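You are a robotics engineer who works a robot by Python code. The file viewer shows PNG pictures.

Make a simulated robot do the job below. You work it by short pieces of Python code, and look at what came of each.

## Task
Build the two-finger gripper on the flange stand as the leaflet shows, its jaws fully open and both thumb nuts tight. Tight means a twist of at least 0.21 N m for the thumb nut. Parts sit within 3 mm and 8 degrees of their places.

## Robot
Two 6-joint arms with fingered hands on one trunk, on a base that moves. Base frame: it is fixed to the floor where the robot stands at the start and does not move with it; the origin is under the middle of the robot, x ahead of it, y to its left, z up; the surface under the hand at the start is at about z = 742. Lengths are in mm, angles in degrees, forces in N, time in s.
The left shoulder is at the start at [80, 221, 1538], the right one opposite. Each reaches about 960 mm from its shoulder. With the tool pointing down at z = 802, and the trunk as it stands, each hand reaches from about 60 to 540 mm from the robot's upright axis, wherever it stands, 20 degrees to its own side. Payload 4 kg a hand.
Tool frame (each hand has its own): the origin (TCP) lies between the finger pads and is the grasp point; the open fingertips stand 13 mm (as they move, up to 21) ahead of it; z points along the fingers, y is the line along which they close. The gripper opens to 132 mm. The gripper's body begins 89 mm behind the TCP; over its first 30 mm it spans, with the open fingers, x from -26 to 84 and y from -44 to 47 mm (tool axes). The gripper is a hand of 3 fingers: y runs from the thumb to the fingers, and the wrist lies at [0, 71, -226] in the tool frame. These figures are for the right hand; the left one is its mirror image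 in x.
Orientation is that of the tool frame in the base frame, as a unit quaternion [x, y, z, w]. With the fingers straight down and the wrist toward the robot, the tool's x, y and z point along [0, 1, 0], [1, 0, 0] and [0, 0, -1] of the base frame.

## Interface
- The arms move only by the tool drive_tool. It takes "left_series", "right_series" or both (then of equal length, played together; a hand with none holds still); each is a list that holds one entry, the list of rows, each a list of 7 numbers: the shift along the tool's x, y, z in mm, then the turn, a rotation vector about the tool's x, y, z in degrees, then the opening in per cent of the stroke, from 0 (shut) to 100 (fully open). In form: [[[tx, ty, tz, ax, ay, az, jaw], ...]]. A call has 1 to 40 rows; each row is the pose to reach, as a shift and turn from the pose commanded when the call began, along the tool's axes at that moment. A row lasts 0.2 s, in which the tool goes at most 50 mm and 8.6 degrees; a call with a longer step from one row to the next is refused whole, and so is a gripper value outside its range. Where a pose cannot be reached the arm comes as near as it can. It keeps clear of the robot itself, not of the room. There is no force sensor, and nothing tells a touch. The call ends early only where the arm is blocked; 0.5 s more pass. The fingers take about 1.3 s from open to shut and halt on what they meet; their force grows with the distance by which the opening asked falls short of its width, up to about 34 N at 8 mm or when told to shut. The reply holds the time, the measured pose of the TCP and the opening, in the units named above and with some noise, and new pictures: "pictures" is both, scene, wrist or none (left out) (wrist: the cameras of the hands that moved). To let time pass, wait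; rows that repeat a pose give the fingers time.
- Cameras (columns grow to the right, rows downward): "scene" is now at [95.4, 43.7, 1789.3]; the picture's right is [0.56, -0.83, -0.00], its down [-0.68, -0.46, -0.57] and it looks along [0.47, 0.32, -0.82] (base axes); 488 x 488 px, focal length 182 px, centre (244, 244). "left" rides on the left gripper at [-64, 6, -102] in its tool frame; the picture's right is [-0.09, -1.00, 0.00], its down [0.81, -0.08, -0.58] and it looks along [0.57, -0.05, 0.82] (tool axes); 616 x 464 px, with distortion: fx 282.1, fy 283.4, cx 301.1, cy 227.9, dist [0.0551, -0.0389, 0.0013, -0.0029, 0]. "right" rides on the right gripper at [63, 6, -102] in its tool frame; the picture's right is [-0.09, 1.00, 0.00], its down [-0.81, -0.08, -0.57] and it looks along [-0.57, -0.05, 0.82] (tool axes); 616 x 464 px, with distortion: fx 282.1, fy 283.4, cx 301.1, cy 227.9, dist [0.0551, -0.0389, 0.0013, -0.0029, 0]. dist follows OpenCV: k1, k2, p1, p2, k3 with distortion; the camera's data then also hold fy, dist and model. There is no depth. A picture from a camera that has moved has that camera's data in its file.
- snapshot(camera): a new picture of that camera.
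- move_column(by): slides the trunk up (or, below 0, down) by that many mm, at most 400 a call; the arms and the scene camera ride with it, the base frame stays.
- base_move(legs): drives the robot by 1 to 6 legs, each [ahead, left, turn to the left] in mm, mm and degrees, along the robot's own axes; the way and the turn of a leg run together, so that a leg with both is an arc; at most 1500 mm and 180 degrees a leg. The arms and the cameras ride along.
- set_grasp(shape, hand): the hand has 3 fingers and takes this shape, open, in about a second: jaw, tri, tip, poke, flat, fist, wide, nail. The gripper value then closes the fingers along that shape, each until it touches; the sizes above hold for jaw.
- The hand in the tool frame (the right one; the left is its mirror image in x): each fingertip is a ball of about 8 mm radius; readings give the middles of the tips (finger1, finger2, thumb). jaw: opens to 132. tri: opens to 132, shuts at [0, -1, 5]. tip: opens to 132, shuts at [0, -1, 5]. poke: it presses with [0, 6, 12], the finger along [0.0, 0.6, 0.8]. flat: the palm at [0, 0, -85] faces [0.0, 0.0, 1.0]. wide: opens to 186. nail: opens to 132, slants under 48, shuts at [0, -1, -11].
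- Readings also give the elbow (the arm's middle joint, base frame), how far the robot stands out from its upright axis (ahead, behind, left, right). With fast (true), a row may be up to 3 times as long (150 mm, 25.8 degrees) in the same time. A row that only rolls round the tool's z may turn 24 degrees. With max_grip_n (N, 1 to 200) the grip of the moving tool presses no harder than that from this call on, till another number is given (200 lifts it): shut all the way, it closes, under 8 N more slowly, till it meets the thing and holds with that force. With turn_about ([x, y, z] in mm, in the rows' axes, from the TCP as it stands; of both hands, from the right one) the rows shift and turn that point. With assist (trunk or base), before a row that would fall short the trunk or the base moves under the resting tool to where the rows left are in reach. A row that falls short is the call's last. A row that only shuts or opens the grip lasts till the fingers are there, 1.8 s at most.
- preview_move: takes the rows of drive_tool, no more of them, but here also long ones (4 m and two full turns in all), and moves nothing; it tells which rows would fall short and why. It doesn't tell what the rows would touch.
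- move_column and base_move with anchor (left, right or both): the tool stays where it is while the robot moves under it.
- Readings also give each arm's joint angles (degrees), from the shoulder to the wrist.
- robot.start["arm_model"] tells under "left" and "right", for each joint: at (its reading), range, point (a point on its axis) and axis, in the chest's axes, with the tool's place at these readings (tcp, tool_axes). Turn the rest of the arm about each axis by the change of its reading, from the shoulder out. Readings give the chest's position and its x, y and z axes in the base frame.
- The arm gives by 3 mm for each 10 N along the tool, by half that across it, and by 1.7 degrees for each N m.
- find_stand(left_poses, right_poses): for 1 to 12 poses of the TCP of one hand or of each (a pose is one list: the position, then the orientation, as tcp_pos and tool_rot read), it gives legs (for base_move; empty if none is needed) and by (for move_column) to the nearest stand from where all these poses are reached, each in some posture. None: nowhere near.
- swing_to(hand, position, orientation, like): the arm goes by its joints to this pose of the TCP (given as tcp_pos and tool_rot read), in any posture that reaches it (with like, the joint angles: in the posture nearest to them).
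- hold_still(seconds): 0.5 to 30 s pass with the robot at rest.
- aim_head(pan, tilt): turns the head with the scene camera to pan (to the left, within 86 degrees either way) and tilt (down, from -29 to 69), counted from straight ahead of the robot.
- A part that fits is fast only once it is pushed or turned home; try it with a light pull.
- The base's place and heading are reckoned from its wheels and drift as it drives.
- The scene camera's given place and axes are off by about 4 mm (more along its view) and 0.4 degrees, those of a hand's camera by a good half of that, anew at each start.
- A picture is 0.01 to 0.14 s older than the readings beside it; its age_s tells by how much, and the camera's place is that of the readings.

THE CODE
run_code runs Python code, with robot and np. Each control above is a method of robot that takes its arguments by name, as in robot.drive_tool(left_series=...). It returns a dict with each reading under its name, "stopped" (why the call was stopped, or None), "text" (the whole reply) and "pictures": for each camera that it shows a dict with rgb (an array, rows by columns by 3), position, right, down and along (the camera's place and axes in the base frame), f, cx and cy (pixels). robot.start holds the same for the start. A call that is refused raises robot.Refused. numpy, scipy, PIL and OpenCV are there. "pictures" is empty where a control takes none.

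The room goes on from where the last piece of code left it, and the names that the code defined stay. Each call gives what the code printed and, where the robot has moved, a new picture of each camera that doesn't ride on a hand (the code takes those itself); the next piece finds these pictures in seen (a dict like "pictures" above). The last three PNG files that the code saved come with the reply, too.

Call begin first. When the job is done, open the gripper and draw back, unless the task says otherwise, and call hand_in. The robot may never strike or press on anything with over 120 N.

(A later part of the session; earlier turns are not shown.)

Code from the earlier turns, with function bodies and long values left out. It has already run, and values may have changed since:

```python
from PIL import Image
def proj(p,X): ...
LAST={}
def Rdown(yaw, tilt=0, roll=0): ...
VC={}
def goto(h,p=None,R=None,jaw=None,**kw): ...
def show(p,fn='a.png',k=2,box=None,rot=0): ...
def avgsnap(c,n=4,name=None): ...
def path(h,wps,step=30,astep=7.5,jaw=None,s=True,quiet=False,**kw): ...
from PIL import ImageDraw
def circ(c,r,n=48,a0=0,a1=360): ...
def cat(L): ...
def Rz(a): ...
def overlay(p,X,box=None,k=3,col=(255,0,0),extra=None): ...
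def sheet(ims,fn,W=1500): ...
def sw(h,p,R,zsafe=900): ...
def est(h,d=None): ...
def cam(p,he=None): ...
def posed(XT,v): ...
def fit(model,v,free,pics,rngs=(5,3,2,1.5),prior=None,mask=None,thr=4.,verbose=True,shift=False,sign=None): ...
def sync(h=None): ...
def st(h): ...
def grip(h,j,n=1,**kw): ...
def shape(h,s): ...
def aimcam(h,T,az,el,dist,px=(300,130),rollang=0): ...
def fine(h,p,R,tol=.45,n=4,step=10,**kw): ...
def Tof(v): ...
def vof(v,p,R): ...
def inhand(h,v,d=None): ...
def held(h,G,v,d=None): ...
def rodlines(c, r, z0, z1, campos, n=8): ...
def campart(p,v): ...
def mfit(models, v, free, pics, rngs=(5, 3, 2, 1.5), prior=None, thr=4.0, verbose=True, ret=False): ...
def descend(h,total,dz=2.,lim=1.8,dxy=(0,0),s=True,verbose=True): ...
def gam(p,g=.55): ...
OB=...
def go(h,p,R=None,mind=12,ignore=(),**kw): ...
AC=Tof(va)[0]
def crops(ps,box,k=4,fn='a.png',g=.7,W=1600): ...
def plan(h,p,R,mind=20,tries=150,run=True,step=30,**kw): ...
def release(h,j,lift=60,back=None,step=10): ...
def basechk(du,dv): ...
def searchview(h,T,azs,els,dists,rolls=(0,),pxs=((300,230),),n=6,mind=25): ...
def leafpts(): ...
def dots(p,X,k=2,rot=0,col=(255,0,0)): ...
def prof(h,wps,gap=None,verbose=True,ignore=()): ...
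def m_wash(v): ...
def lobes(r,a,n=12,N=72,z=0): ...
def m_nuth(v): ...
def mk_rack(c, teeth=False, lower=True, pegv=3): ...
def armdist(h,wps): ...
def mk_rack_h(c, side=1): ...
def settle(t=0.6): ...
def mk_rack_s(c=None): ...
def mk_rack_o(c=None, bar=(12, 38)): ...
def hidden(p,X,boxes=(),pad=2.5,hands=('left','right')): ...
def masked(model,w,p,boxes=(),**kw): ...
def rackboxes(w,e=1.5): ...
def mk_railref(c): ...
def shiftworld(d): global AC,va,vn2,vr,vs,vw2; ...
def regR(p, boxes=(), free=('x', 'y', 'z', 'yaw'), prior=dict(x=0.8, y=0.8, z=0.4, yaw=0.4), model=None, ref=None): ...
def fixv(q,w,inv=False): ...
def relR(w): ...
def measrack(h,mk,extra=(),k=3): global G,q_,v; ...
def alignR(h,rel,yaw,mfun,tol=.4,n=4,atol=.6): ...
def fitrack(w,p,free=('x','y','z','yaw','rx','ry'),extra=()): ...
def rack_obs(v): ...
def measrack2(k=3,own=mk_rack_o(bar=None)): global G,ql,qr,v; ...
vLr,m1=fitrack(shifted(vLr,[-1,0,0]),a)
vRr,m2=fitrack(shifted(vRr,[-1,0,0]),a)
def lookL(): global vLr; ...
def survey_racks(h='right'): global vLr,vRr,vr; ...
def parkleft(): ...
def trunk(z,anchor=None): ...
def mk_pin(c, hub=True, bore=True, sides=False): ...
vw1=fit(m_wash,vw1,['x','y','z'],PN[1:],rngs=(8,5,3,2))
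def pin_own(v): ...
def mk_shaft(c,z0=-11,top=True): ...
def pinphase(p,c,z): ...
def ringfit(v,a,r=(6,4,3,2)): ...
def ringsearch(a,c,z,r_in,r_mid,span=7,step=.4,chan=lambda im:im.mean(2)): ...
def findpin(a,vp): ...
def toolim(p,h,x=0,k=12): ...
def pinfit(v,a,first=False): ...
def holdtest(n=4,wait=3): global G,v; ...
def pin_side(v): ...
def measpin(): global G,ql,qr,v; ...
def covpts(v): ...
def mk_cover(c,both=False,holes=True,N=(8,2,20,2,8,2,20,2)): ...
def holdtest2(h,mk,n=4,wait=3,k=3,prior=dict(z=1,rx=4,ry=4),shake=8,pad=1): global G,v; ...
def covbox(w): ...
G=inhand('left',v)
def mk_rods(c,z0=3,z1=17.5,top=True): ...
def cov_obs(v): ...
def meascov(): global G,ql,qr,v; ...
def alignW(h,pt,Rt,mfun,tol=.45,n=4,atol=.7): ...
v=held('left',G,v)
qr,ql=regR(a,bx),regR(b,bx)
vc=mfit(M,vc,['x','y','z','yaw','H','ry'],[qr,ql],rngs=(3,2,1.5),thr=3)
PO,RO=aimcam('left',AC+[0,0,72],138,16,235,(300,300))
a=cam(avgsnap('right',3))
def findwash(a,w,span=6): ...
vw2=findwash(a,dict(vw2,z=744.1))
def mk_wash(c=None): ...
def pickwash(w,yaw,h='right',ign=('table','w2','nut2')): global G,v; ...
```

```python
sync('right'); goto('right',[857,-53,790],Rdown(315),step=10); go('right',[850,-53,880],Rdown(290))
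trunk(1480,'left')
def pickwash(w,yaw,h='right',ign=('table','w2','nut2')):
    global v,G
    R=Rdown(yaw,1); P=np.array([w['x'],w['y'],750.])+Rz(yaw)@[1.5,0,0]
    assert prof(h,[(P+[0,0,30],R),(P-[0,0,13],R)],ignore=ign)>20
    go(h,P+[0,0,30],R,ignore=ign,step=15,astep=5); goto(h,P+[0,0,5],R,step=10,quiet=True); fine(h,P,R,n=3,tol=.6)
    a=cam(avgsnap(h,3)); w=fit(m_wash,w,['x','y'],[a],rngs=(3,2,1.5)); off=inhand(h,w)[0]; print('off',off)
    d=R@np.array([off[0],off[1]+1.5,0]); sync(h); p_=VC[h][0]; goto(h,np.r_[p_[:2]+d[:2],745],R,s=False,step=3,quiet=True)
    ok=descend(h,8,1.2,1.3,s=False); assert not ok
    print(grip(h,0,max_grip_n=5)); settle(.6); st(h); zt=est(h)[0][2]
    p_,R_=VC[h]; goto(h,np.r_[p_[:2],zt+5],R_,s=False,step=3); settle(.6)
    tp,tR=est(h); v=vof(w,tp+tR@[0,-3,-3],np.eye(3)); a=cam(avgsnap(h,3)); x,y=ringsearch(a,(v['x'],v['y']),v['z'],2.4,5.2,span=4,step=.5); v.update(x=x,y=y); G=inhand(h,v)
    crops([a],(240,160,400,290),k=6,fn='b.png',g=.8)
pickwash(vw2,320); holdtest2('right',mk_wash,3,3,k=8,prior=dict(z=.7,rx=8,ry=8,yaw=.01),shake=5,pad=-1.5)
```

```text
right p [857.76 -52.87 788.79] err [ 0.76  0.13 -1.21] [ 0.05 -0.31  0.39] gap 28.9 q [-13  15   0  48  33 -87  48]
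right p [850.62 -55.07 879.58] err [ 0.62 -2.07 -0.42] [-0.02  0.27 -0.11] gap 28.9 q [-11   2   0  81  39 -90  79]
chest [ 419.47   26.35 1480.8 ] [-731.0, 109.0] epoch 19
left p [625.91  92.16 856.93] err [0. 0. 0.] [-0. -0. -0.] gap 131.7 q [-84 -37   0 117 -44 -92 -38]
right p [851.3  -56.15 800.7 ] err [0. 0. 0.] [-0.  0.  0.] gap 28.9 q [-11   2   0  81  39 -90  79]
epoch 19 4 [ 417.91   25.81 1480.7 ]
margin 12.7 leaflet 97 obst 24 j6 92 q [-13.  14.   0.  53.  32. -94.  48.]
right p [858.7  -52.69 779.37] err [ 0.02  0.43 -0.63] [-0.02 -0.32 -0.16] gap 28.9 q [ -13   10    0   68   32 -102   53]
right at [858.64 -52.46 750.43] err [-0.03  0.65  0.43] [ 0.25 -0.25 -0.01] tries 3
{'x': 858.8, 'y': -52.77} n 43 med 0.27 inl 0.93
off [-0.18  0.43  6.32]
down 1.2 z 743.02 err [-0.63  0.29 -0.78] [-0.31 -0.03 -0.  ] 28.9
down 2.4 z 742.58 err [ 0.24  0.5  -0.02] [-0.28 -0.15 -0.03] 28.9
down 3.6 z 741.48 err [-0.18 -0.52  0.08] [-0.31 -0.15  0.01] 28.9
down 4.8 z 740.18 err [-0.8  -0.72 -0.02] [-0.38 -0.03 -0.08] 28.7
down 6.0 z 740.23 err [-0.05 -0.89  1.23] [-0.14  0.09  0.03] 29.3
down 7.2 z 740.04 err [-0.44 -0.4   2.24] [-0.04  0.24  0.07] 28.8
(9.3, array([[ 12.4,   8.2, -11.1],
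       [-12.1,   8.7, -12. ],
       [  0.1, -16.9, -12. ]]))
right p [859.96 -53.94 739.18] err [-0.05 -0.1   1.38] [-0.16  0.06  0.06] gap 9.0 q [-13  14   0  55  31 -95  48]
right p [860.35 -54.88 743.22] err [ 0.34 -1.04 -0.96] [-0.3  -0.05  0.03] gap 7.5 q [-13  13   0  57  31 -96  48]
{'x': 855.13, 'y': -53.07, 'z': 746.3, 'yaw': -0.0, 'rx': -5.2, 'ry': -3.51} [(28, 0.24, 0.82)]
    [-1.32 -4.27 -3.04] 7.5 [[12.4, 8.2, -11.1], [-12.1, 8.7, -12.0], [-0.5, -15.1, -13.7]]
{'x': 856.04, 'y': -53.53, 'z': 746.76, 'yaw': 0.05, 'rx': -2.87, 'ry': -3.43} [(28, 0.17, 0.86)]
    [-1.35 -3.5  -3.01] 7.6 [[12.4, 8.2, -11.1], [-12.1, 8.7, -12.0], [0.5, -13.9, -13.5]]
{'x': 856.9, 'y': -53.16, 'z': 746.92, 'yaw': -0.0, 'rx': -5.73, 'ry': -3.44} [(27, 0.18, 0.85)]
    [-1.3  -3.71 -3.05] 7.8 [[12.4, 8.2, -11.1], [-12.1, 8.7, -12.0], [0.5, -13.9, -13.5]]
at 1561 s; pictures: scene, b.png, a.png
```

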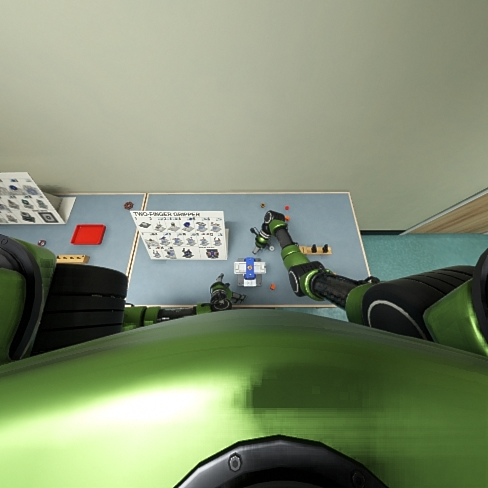

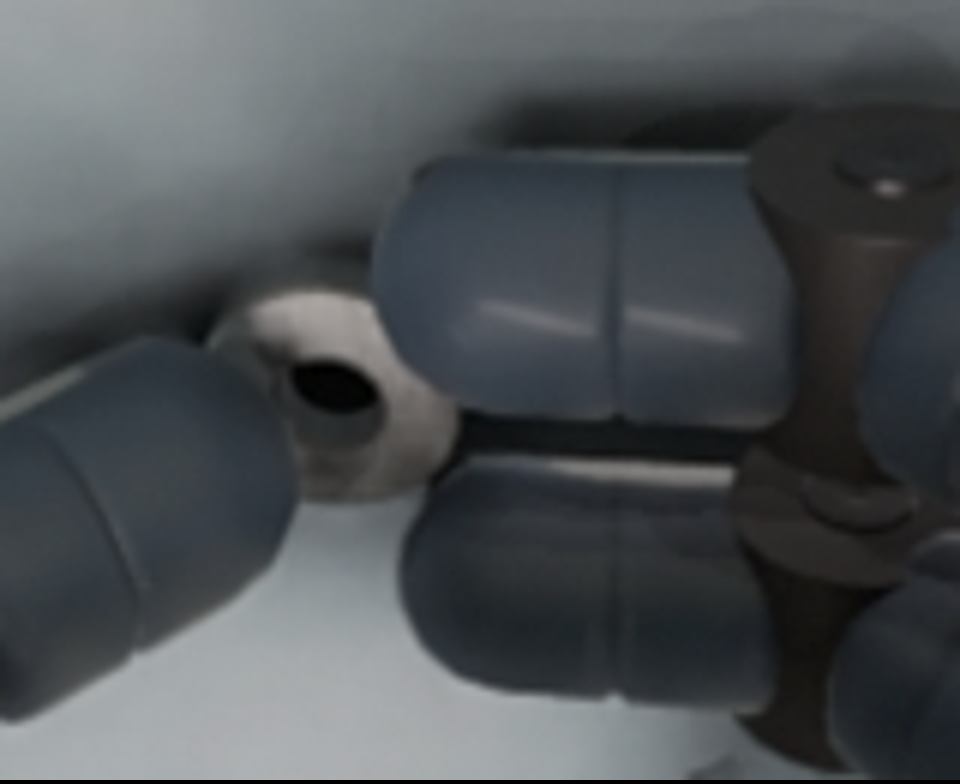

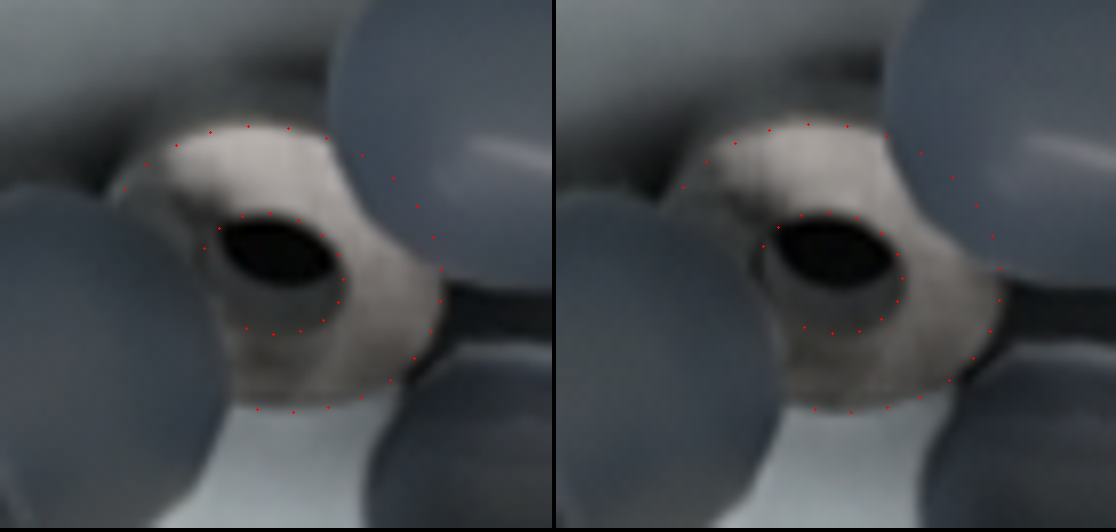

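```python
ROD={'far':np.array([757.2,11.04]),'near':np.array([681.2,10.86])}
G=(G[0]+np.array([.65,0,-1]),np.eye(3)@G[1]); v=held('right',G,v)
go('right',[850,-50,760],Rdown(300,1),ignore=('table','w2','nut2'),step=8,astep=3); trunk(1555,'left'); assert LAST['right_finger_gap']>3
def washover(rod,h=14):
    global v,G
    R=Rdown(270,1); tp=np.r_[ROD[rod],860.3+h+3]-R@G[0]; p_,R_=est('right')
    w=[([p_[0]-10,p_[1]+10,890],R),(np.r_[tp[:2],890],R),(tp,R)]
    s_=prof('right',w+[(tp-[0,0,h+10],R)],ignore=('table','rod1','rod2','cover','shaft')); d_=armdist('right',w); print(d_); assert s_>15 and d_>10
    path('right',w,step=10,astep=3); settle(.6); assert LAST['right_finger_gap']>3
def wash_obs(c):
    def m(v):
        a=np.degrees(np.arctan2(c[1],c[0])); return cat([circ([0,0,-v['H']],v['r'],12,a-70,a+70),circ([0,0,0],v['r'],8,a-45,a+45)])
    return m
def measwash(rod,fitobs=True):
    global v,G,qr,ql
    a=cam(avgsnap('right',3)); b=cam(avgsnap('left',3)); w=held('right',G,v); w['H']=3.
    bx=rackboxes(vLr)+rackboxes(vRr)+covbox(vc); qr,ql=regR(a,bx),regR(b,bx); v=fixv(qr,w)
    M=[masked(m_wash,v,qr,pad=-1.5),wash_obs(campart(ql,v))]
    v=mfit(M if fitobs else M[:1],v,['x','y','z','rx','ry'],[qr,ql] if fitobs else [qr],rngs=(3,2,1.5),prior=dict(z=1,rx=4,ry=4),thr=3); G=inhand('right',fixv(qr,v,True))
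    print('washer top rel rod tip',Tof(v)[0]-np.r_[ROD[rod],860.3],G[0])
    sheet([overlay(gam(q,.7),np.r_[posed(mm(v),v)[0],posed(rodlines([0,0],3,850,858.5,q['position']-np.r_[ROD[rod],0],5),dict(x=ROD[rod][0],y=ROD[rod][1],z=0,yaw=0,rx=0,ry=0))[0]],k=10) for q,mm in zip((qr,ql),M)],'a.png',1800)
washover('far'); measwash('far',False)
```

```text
right p [849.79 -50.12 759.97] err [-0.21 -0.12 -0.03] [-0.08  0.42 -0.03] gap 7.8 q [-12   6   0  69  38 -90  66]
chest [ 419.36   27.21 1551.3 ] [-805.0, 35.0] epoch 20
left p [625.77  92.56 855.8 ] err [0. 0. 0.] [-0. -0.  0.] gap 131.7 q [-85 -33   0 103 -44 -84 -31]
right p [849.83 -49.13 834.87] err [0. 0. 0.] [-0.  0.  0.] gap 7.4 q [-12   6   0  70  38 -91  67]
epoch 20 3 [ 417.87   26.26 1551.63]
margin 25.8 leaflet 105 obst -6 j6 65 q [-26. -11.   0.  90.  41. -65. 103.]
111.36489403387006
right p [756.55   6.85 873.2 ] err [-1.3  -0.55  0.01] [ 0.17 -0.01  0.03] gap 5.5 q [-26 -13   0  96  40 -68 105]
reg right [-0.85  0.51  0.26] 0.1 40
reg left [-0.46  1.16 -0.39] 0.01 92
{'x': 756.09, 'y': 10.91, 'z': 877.51, 'rx': -3.81, 'ry': -3.13} [(25, 0.27, 0.8)]
washer top rel rod tip [-1.11 -0.13 17.21] [ 0.04 -3.5  -3.93]
at 1572 s; pictures: scene, a.png
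```

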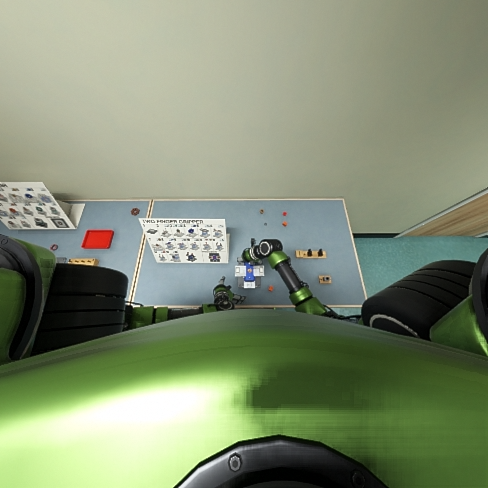

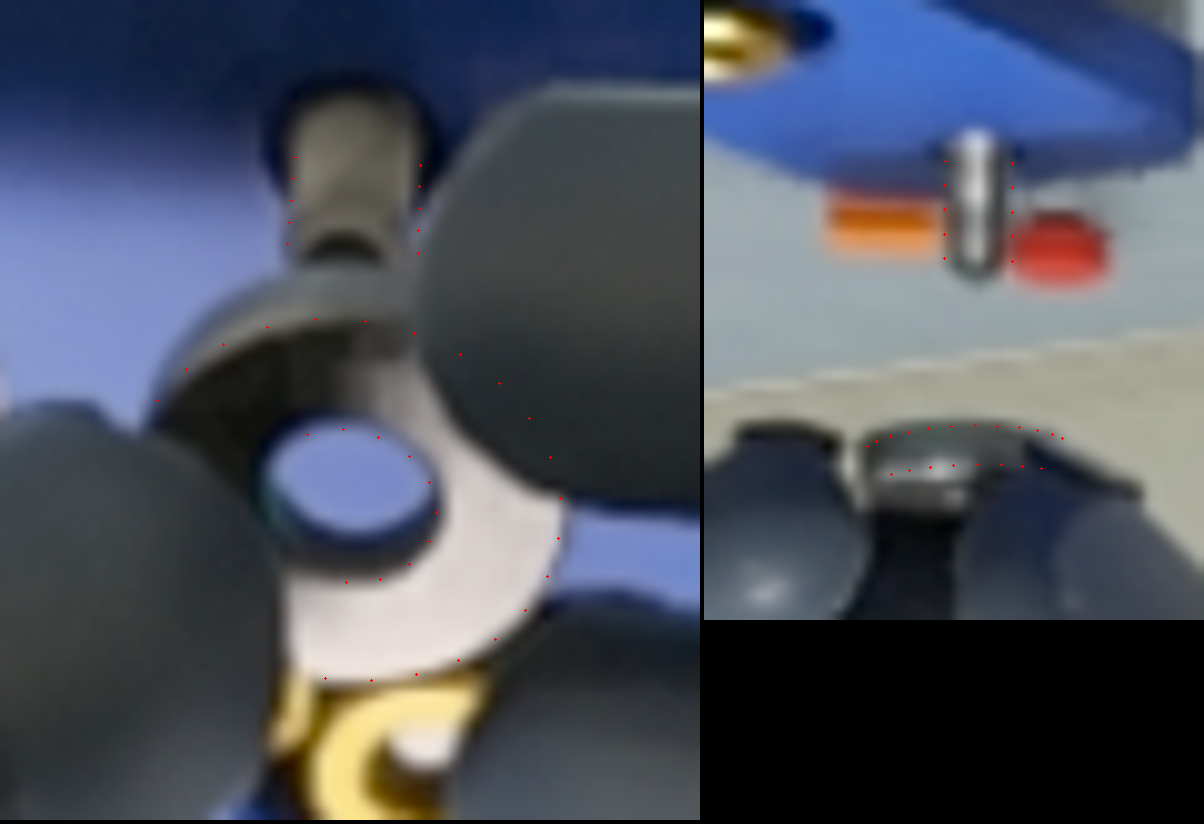

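```python
def washdown(rod):
    global v
    for i in range(3):
        c,R=Tof(v); sync('right'); p_,R_=VC['right']; goto('right',p_+np.r_[ROD[rod],860.3+5]-c,R_,s=False,step=4,quiet=True); settle(.5); measwash(rod,False)
        if np.hypot(*(Tof(v)[0][:2]-ROD[rod]))<.6: break
    ok=descend('right',7,1.4,1.2); measwash(rod,False); return ok
ok=washdown('far')
```

```text
reg right [-1.07  0.25  0.19] 0.07 35
reg left [-0.42  1.14 -0.37] 0.01 92
{'x': 757.08, 'y': 11.24, 'z': 865.17, 'rx': -2.32, 'ry': -1.85} [(25, 0.27, 0.72)]
washer top rel rod tip [-0.12  0.2   4.87] [-0.03 -3.26 -3.79]
down 1.4 z 859.29 err [-0.01 -0.45 -0.44] [-0.02  0.11 -0.03] 5.3
down 2.8 z 858.1 err [-0.06 -0.23 -0.23] [-0.03  0.01 -0.05] 4.9
down 4.2 z 856.88 err [ 0.99  0.4  -0.05] [ 0.01 -0.05 -0.04] 4.9
down 5.6 z 855.02 err [ 0.06  0.28 -0.51] [-0.07  0.01  0.01] 4.9
down 7.0 z 854.53 err [-0.57  0.88  0.4 ] [-0.    0.07  0.03] 4.9
reg right [-0.61  0.05  0.04] 0.07 36
reg left [-0.4   1.17 -0.36] 0.06 92
{'x': 756.88, 'y': 12.21, 'z': 858.27, 'rx': -1.6, 'ry': -0.72} [(26, 0.12, 0.85)]
washer top rel rod tip [-0.32  1.17 -2.03] [-0.12 -3.55 -3.62]
at 1579 s; pictures: scene, a.png
```

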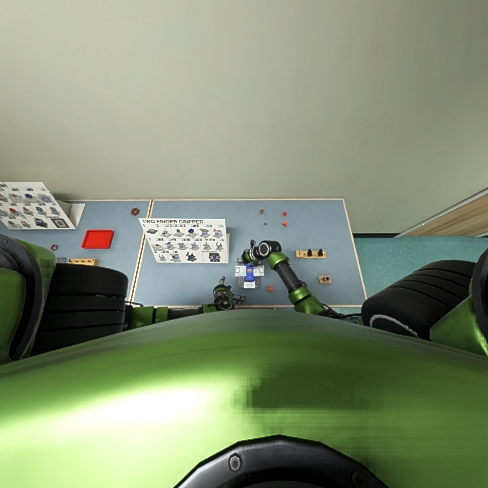

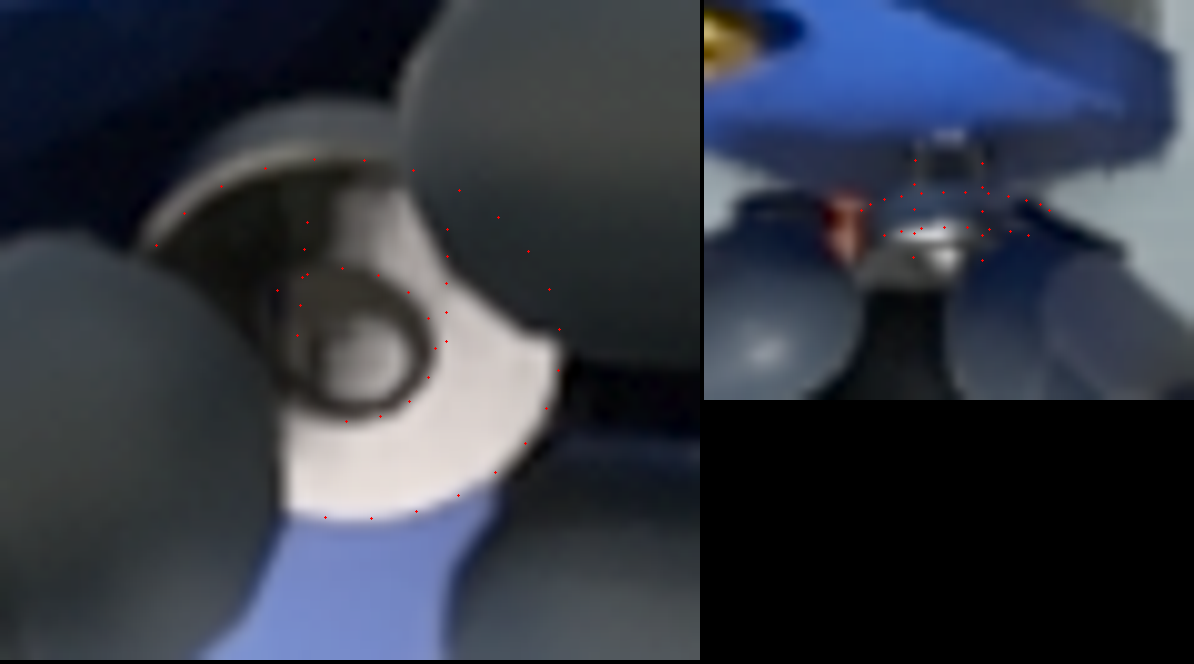

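```python
ok=descend('right',5.5,1.4,1.2,s=False); release('right',14,40,back=0); grip('right',22)
a=cam(avgsnap('right',2)); b=cam(avgsnap('left',3)); uv=proj(b,np.r_[ROD['far'],852]).astype(int)
sheet(crops([a],(220,120,420,300),k=4,fn=None)+crops([b],(uv[0]-50,uv[1]-35,uv[0]+50,uv[1]+35),k=8,fn=None),'c.png',1700)
go('right',[900,-70,960],Rdown(250)); trunk(1425,'left')
go('right',[1050,-95,800],Rdown(245)); settle(.6); a=cam(avgsnap('right',3)); vw1=findwash(a,dict(vw1,z=744.1))
```

```text
down 1.4 z 852.19 err [-0.6   0.09 -0.54] [-0.03 -0.01  0.02] 5.0
down 2.8 z 851.46 err [0.39 0.5  0.13] [-0.05  0.   -0.05] 5.6
down 4.2 z 850.32 err [ 0.47 -0.02  0.4 ] [-0.03 -0.04 -0.  ] 6.2
down 5.5 z 848.76 err [ 0.11 -0.25  0.13] [ 0.05 -0.04 -0.05] 6.3
right p [758.3    6.46 888.17] err [ 0.12 -1.3  -0.46] [-0.06  0.02 -0.03] gap 18.6 q [-26 -13   0  99  39 -70 107]
right p [897.64 -69.1  960.53] err [-2.36  0.9   0.53] [0.15 0.24 0.06] gap 29.5 q [ -9   0   0  98  35 -79 118]
chest [ 419.62   26.84 1425.  ] [-677.0, 163.0] epoch 21
left p [625.96  91.68 856.64] err [0. 0. 0.] [-0.  0. -0.] gap 131.7 q [-85 -39   0 128 -44 -98 -44]
right p [898.38 -69.76 832.65] err [0. 0. 0.] [-0.  0.  0.] gap 29.5 q [ -9   0   0  98  35 -78 118]
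epoch 21 3 [ 418.33   25.62 1425.44]
right p [1049.71  -95.94  801.78] err [-0.29 -0.94  1.78] [ 0.08 -0.02 -0.28] gap 29.5 q [ -4  23   0  62  37 -68 110]
{'x': 1045.33, 'y': -96.95} n 44 med 0.14 inl 1.0
at 1598 s; pictures: scene, c.png, a.png
```

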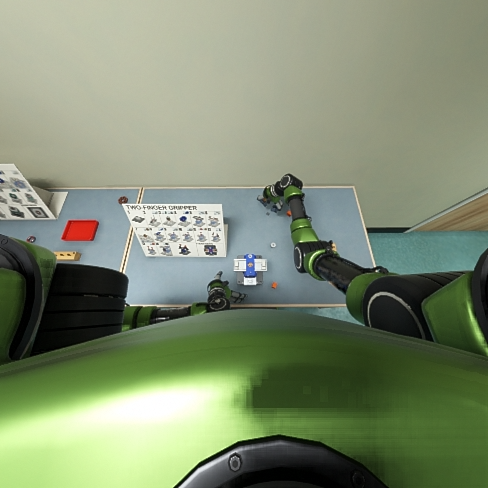

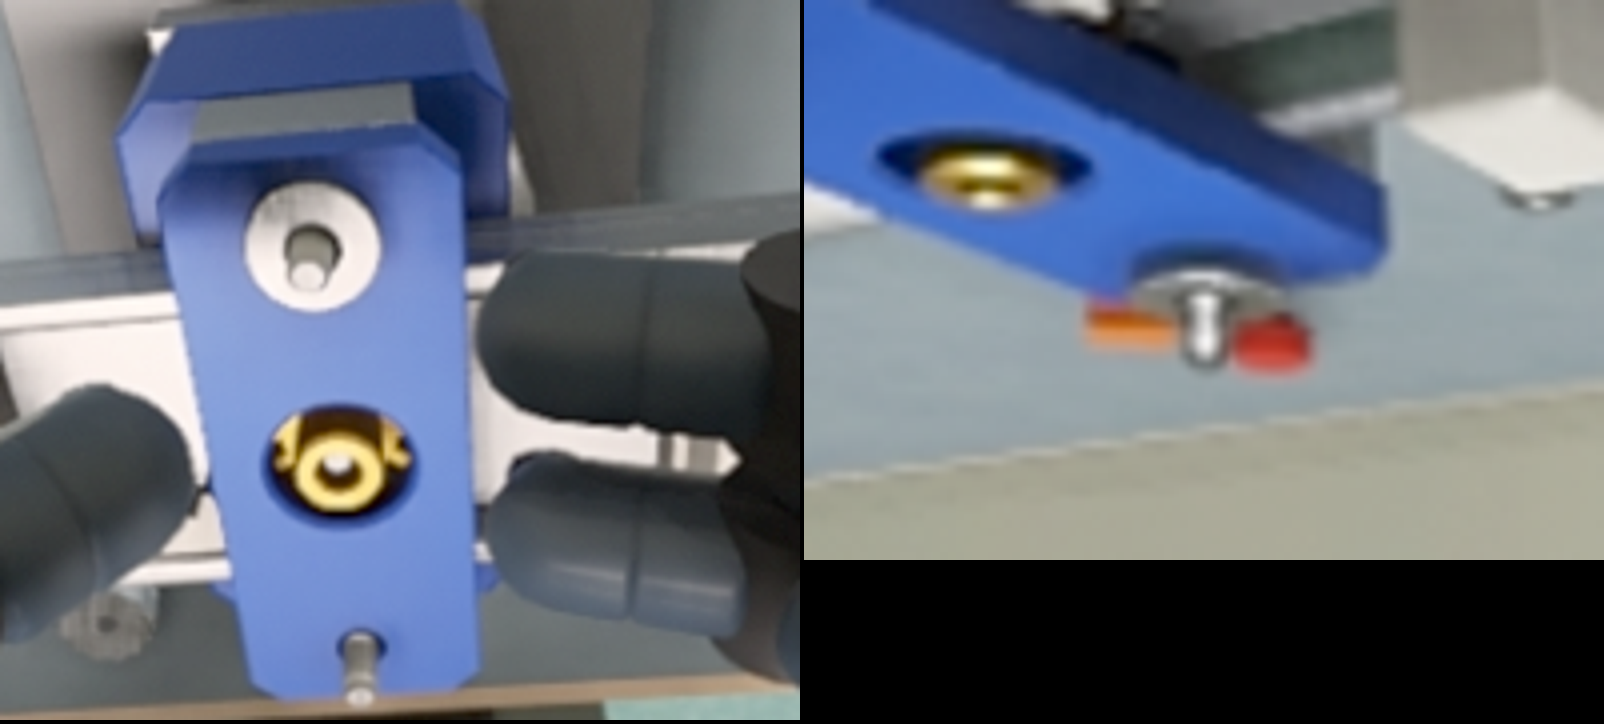

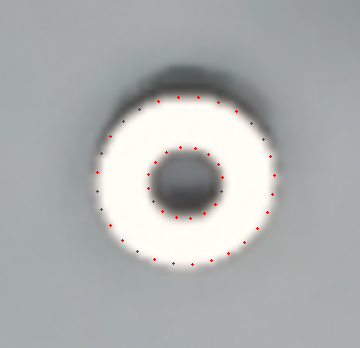

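```python
OB.pop('w2'); pickwash(vw1,245,ign=('table',)); holdtest2('right',mk_wash,2,2,k=8,prior=dict(z=.7,rx=8,ry=8,yaw=.01),shake=5,pad=-1.5)
```

```text
margin 41.0 leaflet 95 obst 34 j6 57 q [ -3.  28.   0.  43.  43. -57.  98.]
right p [1045.05  -98.83  779.7 ] err [ 0.35 -0.52 -0.3 ] [-0.37 -0.06  0.1 ] gap 29.5 q [ -3  23   0  58  39 -65 106]
right at [1043.61  -98.2   749.78] err [-1.09  0.11 -0.22] [0.04 0.03 0.1 ] tries 3
{'x': 1045.49, 'y': -96.84} n 44 med 0.24 inl 1.0
off [ 1.14 -1.92  5.72]
down 1.2 z 742.3 err [-0.12 -0.   -1.5 ] [ 0.08  0.09 -0.43] 29.5
down 2.4 z 742.06 err [ 0.15  0.78 -0.54] [ 0.03  0.06 -0.32] 29.5
down 3.6 z 740.37 err [-0.85  0.76 -1.03] [ 0.04  0.16 -0.4 ] 29.5
down 4.8 z 740.3 err [-0.49  0.97  0.1 ] [ 0.09  0.12 -0.42] 29.0
down 6.0 z 740.27 err [0.15 0.43 1.27] [ 0.13 -0.   -0.35] 29.7
down 7.2 z 740.01 err [-0.07  1.24  2.21] [ 0.3  -0.06 -0.28] 29.7
(7.7, array([[ 12.8,   9. , -11.1],
       [-12.4,   9. , -10.9],
       [ -0.2, -13.1, -14. ]]))
right p [1046.62  -97.8   740.6 ] err [1.81 0.5  2.8 ] [ 0.14 -0.18 -0.5 ] gap 7.6 q [ -3  26   0  46  43 -58 100]
right p [1044.71  -98.38  745.19] err [-0.11 -0.08 -0.41] [ 0.04  0.04 -0.4 ] gap 6.5 q [ -3  26   0  48  42 -59 101]
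{'x': 1044.7, 'y': -94.84, 'z': 748.27, 'yaw': -0.0, 'rx': -2.93, 'ry': 3.37} [(30, 0.16, 0.87)]
    [-1.53 -3.25 -3.01] 6.5 [[12.8, 9.0, -11.1], [-12.4, 9.0, -10.9], [0.5, -13.6, -12.7]]
{'x': 1044.75, 'y': -96.54, 'z': 747.62, 'yaw': 0.01, 'rx': -1.92, 'ry': 2.07} [(27, 0.21, 0.85)]
    [-0.83 -1.94 -3.05] 4.8 [[11.8, 8.9, -9.8], [-12.5, 8.5, -9.3], [0.6, -12.8, -13.2]]
at 1619 s; pictures: scene, b.png, a.png
```

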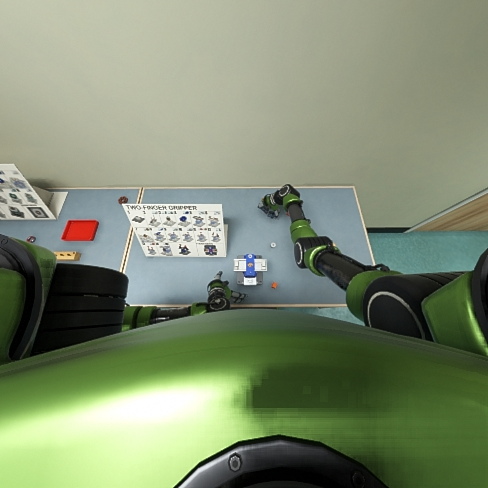

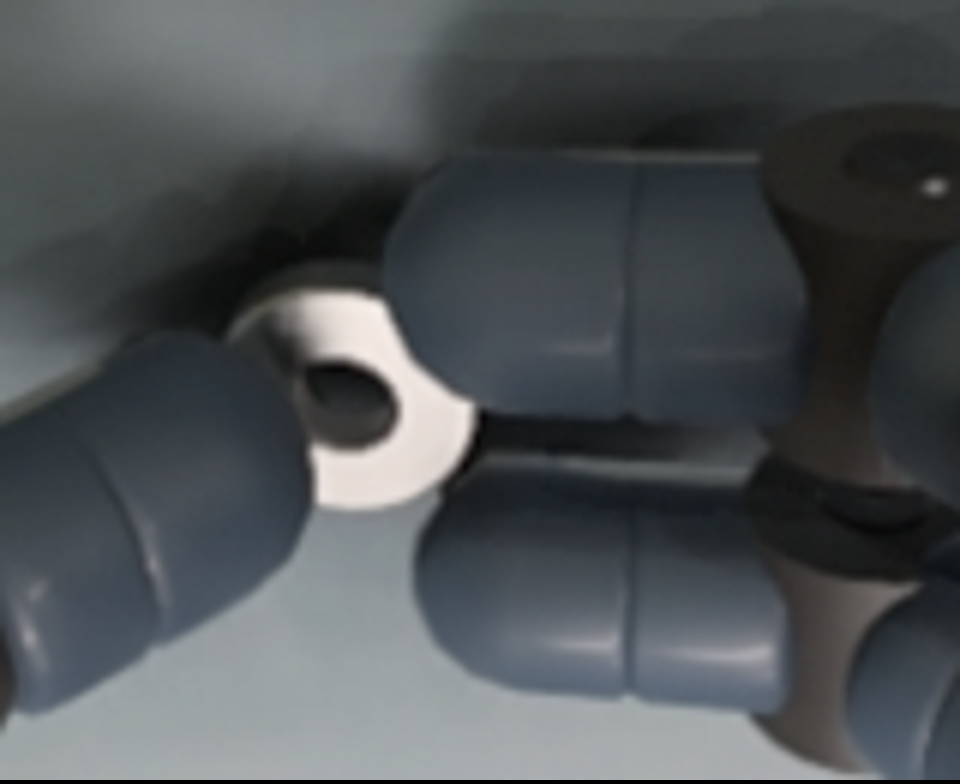

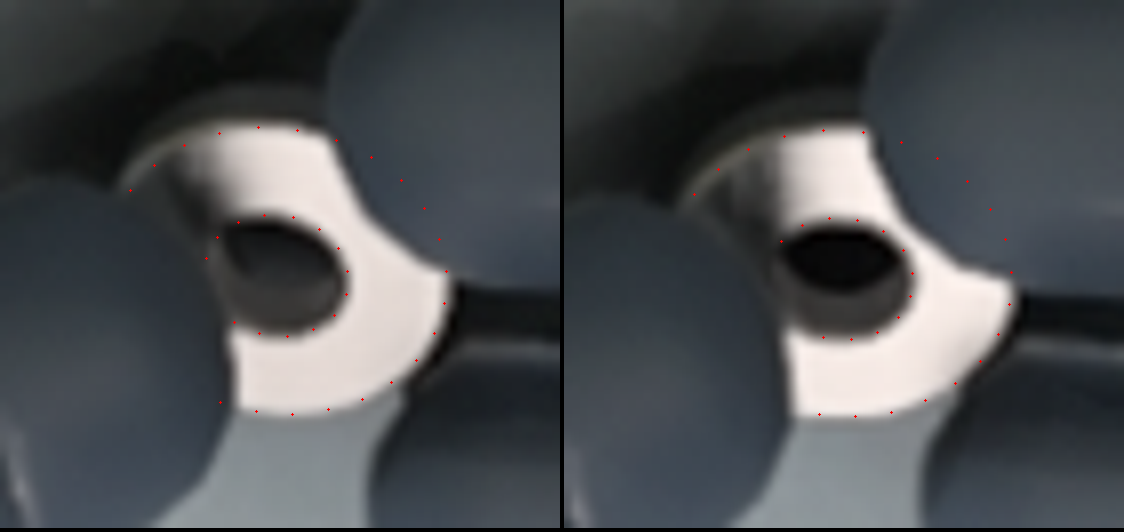

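```python
G=(G[0]+np.array([.5,0,-.8]),G[1])
go('right',[870,-30,752],Rdown(268,1),ignore=('table',),step=12,astep=3); settle(.5)
holdtest2('right',mk_wash,1,k=8,prior=dict(z=.7,rx=8,ry=8,yaw=.01),pad=-1.5); assert LAST['right_finger_gap']>3
trunk(1555,'left'); assert LAST['right_finger_gap']>3
ROD['far']=np.array([757.1,11.6]); ROD['near']=np.array([681.1,11.3])
washover('near'); measwash('near',False)
```

```text
right p [870.67 -30.47 752.3 ] err [ 0.67 -0.47  0.3 ] [-0.07 -0.03  0.23] gap 4.8 q [-14   1   0  83  41 -75  98]
{'x': 870.57, 'y': -28.62, 'z': 756.16, 'yaw': 23.63, 'rx': -0.26, 'ry': 1.52} [(29, 0.23, 0.69)]
    [-0.17 -1.87 -3.84] 4.8 [[11.8, 8.9, -9.8], [-12.5, 8.5, -9.3], [0.6, -12.8, -13.2]]
chest [ 419.76   27.11 1552.  ] [-808.0, 32.0] epoch 22
left p [625.99  93.98 855.42] err [0. 0. 0.] [-0.  0.  0.] gap 131.7 q [-84 -33   0 102 -44 -84 -31]
right p [870.19 -29.56 882.62] err [0. 0. 0.] [-0.  0.  0.] gap 5.1 q [-14   1   0  84  41 -76  98]
epoch 22 3 [ 417.99   26.61 1552.95]
margin 38.4 leaflet 87 obst -5 j6 57 q [-35. -21.   0.  98.  39. -57. 109.]
59.12703470918984
right p [679.39   9.44 873.25] err [-1.88 -0.05 -0.17] [ 0.21  0.19 -0.06] gap 5.0 q [-35 -23   0 103  38 -60 112]
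reg right [-0.    1.29  0.39] 0.11 62
reg left [-0.89  0.22 -0.25] -0.2 92
{'x': 679.6, 'y': 12.44, 'z': 877.55, 'rx': -0.18, 'ry': 0.93} [(26, 0.27, 0.88)]
washer top rel rod tip [-1.5   1.14 17.25] [-0.21 -2.24 -3.82]
at 1632 s; pictures: scene, a.png
```

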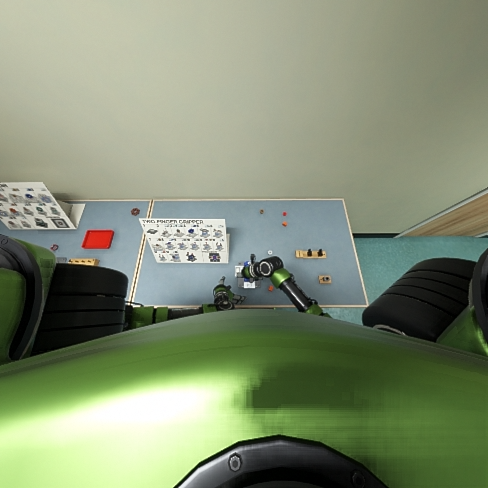

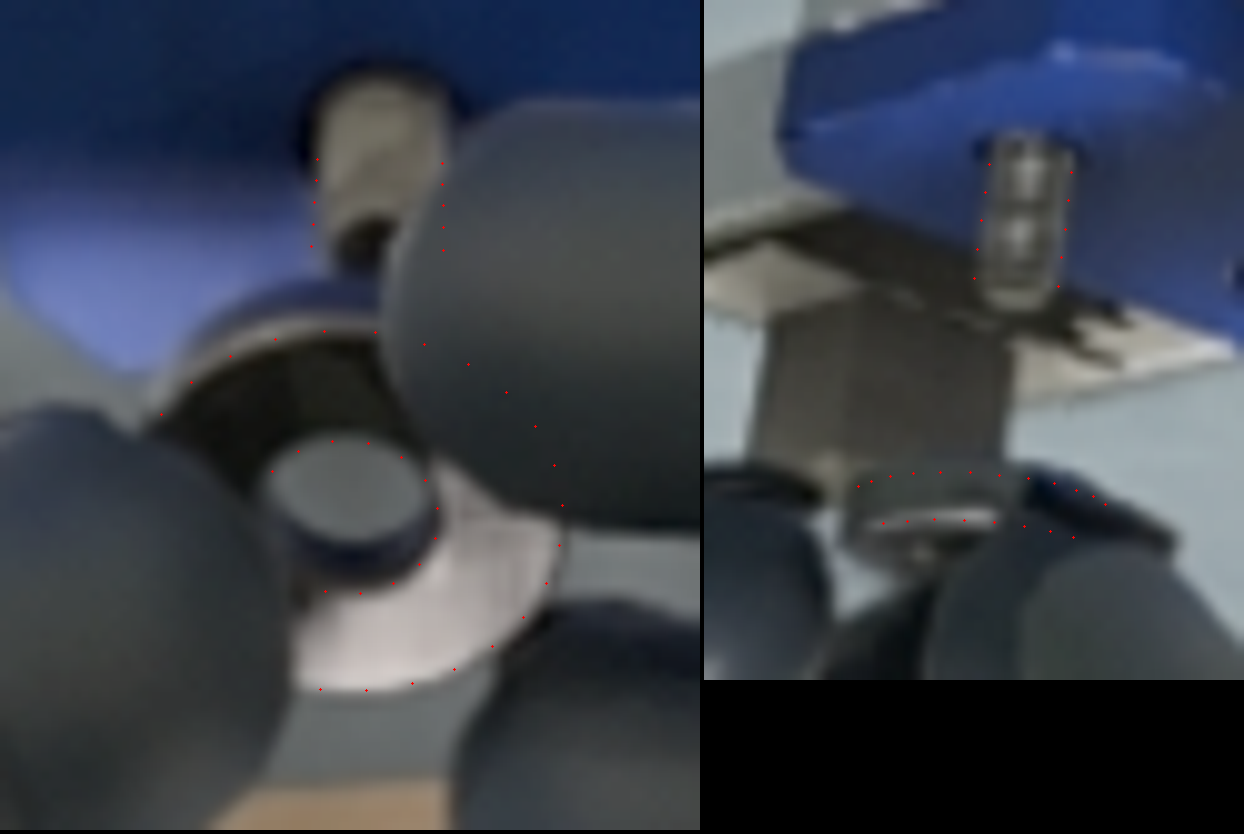

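```python
ROD['near']=np.array([681.2,11.1]); ok=washdown('near')
```

```text
reg right [-0.3   0.48  0.45] 0.11 59
reg left [-0.74  0.22 -0.22] -0.13 89
{'x': 681.79, 'y': 11.36, 'z': 865.25, 'rx': -0.62, 'ry': 0.52} [(25, 0.25, 0.92)]
washer top rel rod tip [0.59 0.26 4.95] [-0.34 -2.34 -3.79]
reg right [-0.91 -0.15  0.13] 0.11 59
reg left [-0.78  0.22 -0.23] -0.16 89
{'x': 681.17, 'y': 10.45, 'z': 865.15, 'rx': -0.76, 'ry': 0.25} [(25, 0.24, 0.88)]
washer top rel rod tip [-0.03 -0.65  4.85] [-0.33 -2.3  -3.79]
reg right [-0.84 -0.14 -0.02] 0.15 59
reg left [-0.85  0.21 -0.25] -0.23 89
{'x': 680.64, 'y': 10.69, 'z': 865.02, 'rx': -0.6, 'ry': 0.39} [(24, 0.21, 0.88)]
washer top rel rod tip [-0.56 -0.41  4.72] [-0.28 -2.23 -3.8 ]
down 1.4 z 860.04 err [ 0.05 -0.53  0.26] [-0.   -0.05  0.04] 5.0
down 2.8 z 859.25 err [-0.06 -0.05  0.87] [-0.02  0.03  0.01] 5.0
down 4.2 z 856.13 err [-0.21 -0.51 -0.85] [-0.1   0.01 -0.04] 5.0
down 5.6 z 855.53 err [ 0.6  -0.44 -0.05] [ 0.    0.01 -0.05] 5.0
down 7.0 z 854.37 err [ 0.18 -0.64  0.19] [0.   0.03 0.01] 4.5
reg right [-0.18  0.11  0.19] 0.15 57
reg left [-0.69  0.14 -0.21] -0.1 78
{'x': 681.56, 'y': 10.24, 'z': 858.25, 'rx': -0.18, 'ry': -1.04} [(25, 0.16, 0.84)]
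washer top rel rod tip [ 0.36 -0.86 -2.05] [-0.2  -2.17 -3.64]
at 1641 s; pictures: scene, a.png
```

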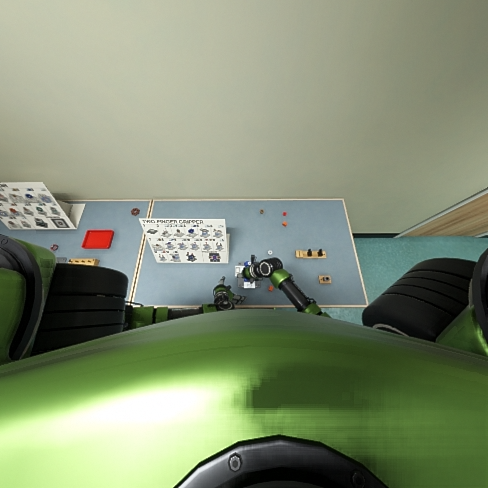

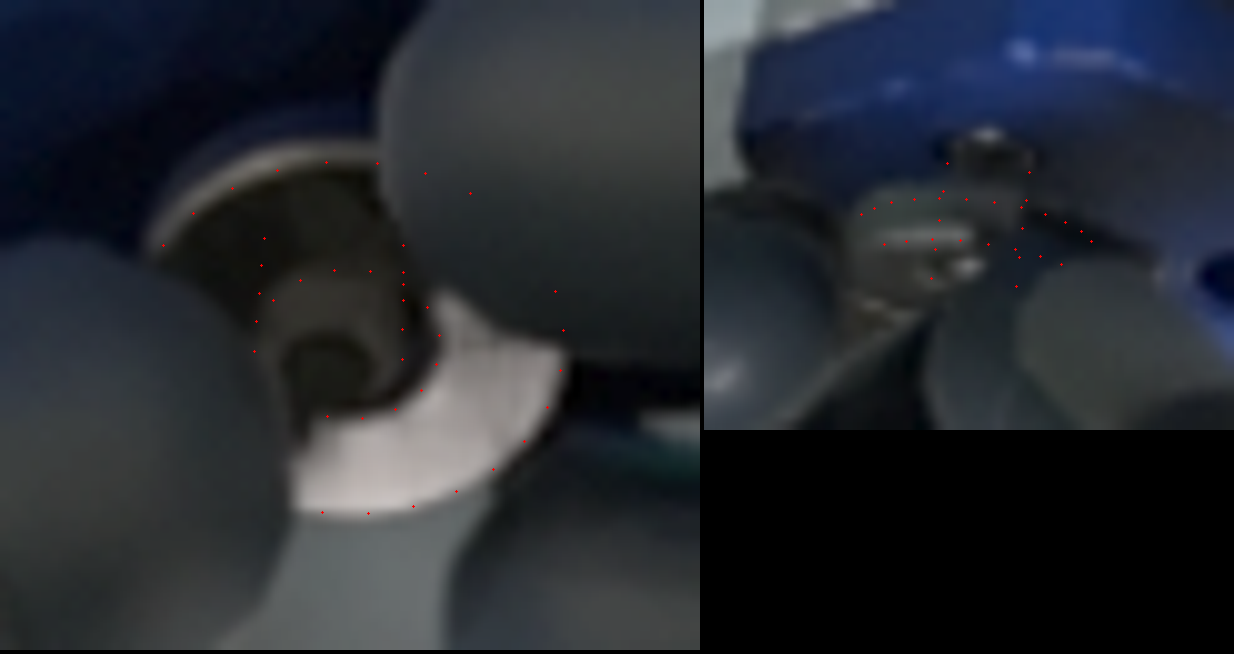

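```python
import inspect
print(est('right'))
descend('right',5.5,1.4,1.2,s=False)
print(est('right'))
```

```text
(array([681.93,   8.14, 854.37]), array([[ 1.  , -0.  , -0.  ],
       [-0.  , -1.  ,  0.02],
       [-0.  , -0.02, -1.  ]]))
down 1.4 z 852.56 err [-0.34 -0.95 -0.22] [-0.07 -0.   -0.  ] 4.5
down 2.8 z 850.69 err [-0.95 -0.35 -0.69] [-0.06  0.02  0.06] 4.5
down 4.2 z 849.85 err [-0.1   0.47 -0.12] [-0.01  0.02  0.05] 4.5
down 5.5 z 848.67 err [ 0.24  0.14 -0.01] [-0.03 -0.09 -0.06] 4.5
(array([681.99,   8.92, 848.67]), array([[ 1.  , -0.  ,  0.  ],
       [-0.  , -1.  ,  0.02],
       [ 0.  , -0.02, -1.  ]]))
at 1646 s; pictures: scene
```

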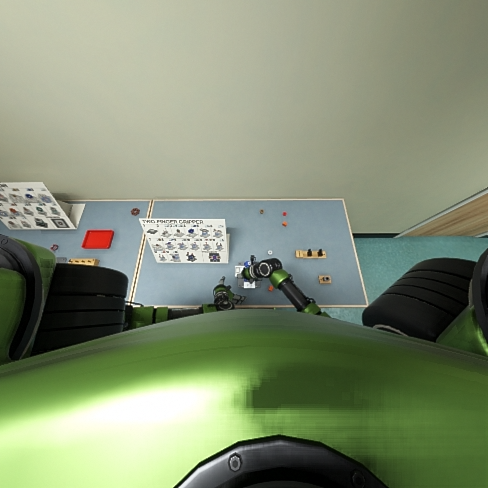

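```python
release('right',14,40,back=0)
a=cam(avgsnap('right',2)); b=cam(avgsnap('left',2))
show(a,'a.png') if False else None
crops([a,b],(150,80,470,400),k=3,fn='b.png',g=.8)
```

```text
right p [682.17   9.34 887.87] err [ 0.43  0.56 -0.81] [-0.04 -0.01 -0.02] gap 19.1 q [-35 -23   0 106  38 -62 113]
at 1651 s; pictures: scene, b.png
```

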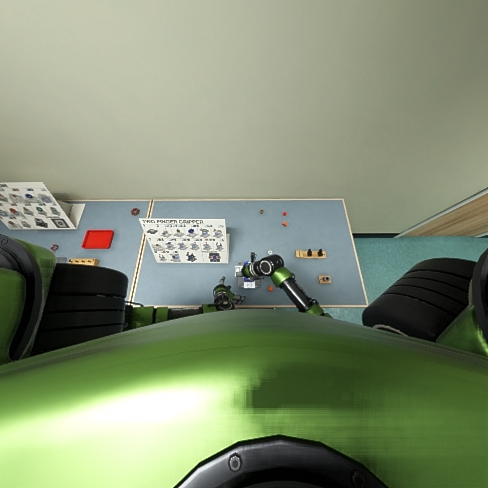

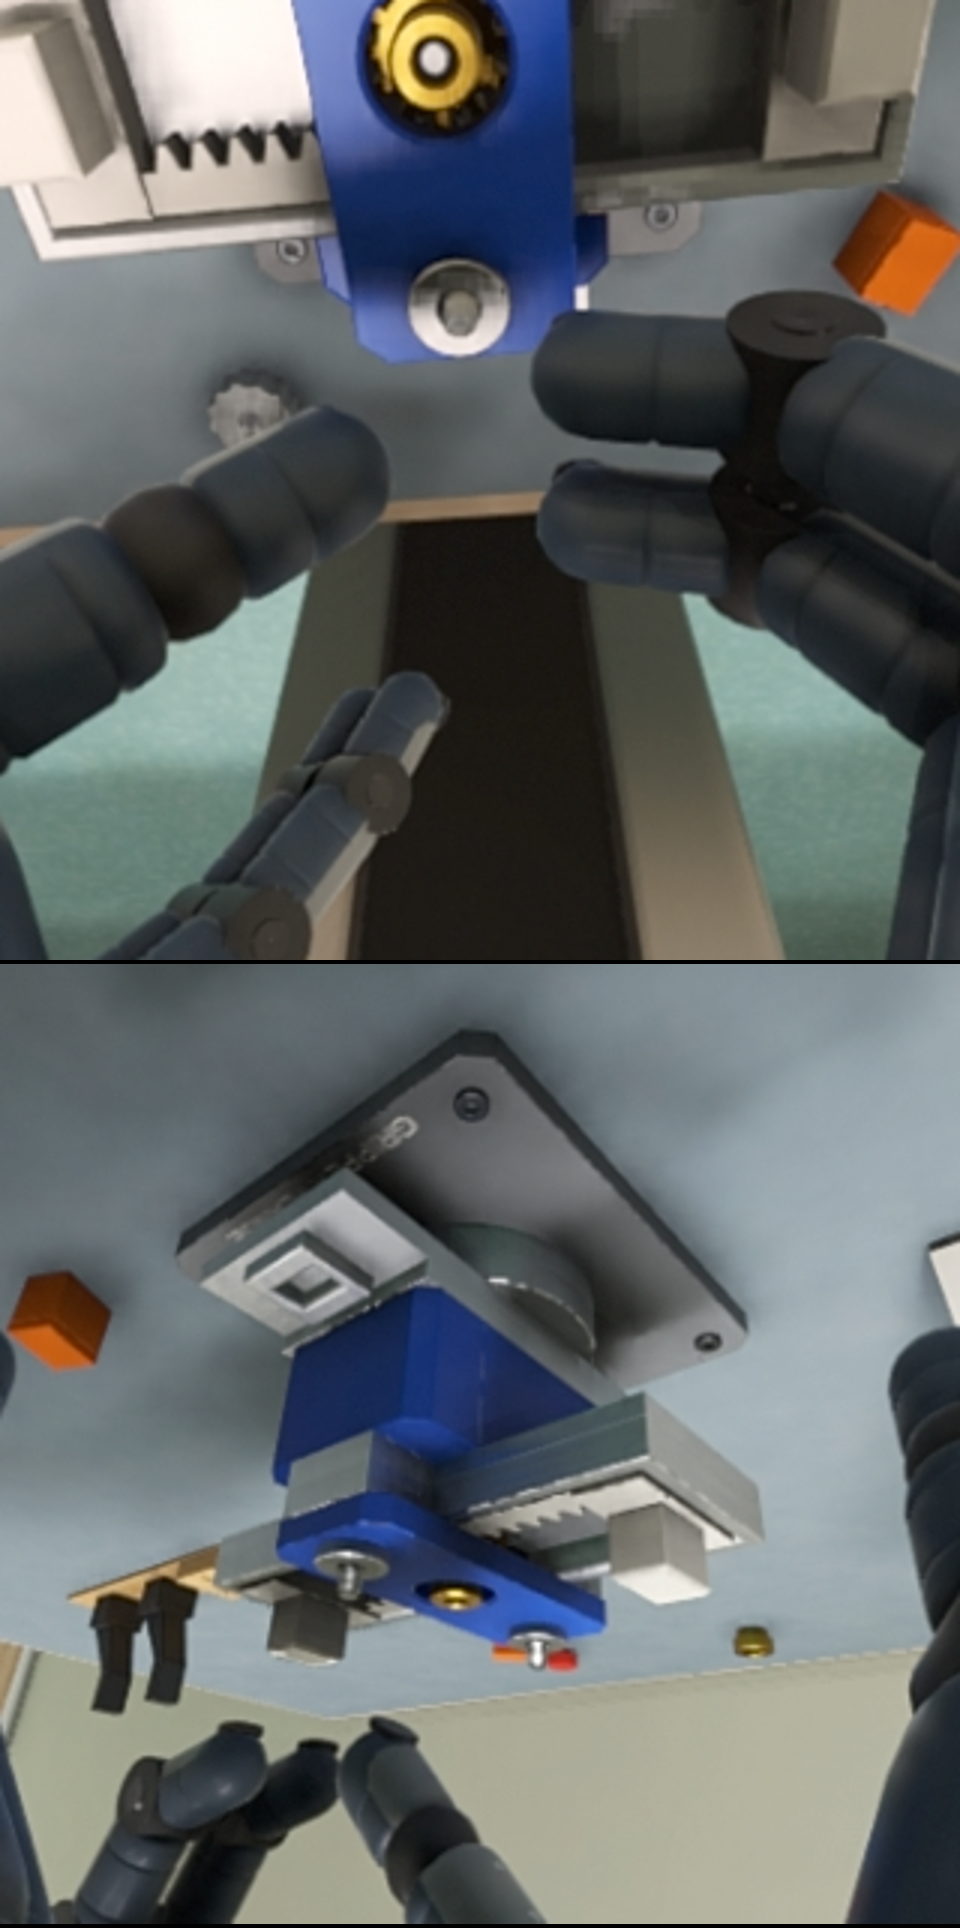

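```python
import os
print(os.listdir('pics')[:50], len(os.listdir('pics')))
names=['s','p','ps','q','pl','A','B','p0','pA','pB','pC','pD','LB1','CB','b0','b1','b2','a2','b3','b4','a0','a1']
ims=[]
for n in names:
    im=Image.fromarray(globals()[n]['rgb']).resize((308,232)); ImageDraw.Draw(im).text((5,5),n,fill=(255,0,255)); ims.append(im)
for n in ['pp','pics','base','PL','CP','MO']:
    for i,x in enumerate(globals()[n][:3]):
        im=Image.fromarray(x['rgb']).resize((308,232)); ImageDraw.Draw(im).text((5,5),n+str(i),fill=(255,0,255)); ims.append(im)
sheet(ims,'a.png',1900)
```

```text
['1297_scene.json', '147_right.json', '2566_left.png', '1335_left.png', '1172_right.json', '1580_left.json', '1673_scene.png', '459_right.png', '1013_right.json', '001_scene.png', '1906_left.json', '371_right.json', '2940_right.png', '1434_right.png', '2821_left.png', '221_right.png', '2776_right.json', '088_left.png', '1323_scene.json', '627_left.png', '1044_right.json', '2792_right.json', '2714_left.json', '1320_left.json', '2099_right.png', '2451_right.json', '149_right.json', '609_left.json', '2456_right.json', '1625_left.png', '2104_left.json', '422_right.png', '1326_right.png', '2763_left.png', '2659_left.png', '2792_right.png', '1841_left.json', '2924_right.json', '3072_left.json', '2754_left.json', '2490_right.json', '1620_scene.json', '403_right.json', '1833_left.png', '139_right.png', '1320_left.png', '2458_scene.png', '794_right.json', '1922_right.json', '1771_left.png'] 2710
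at 1651 s; pictures: a.png
```

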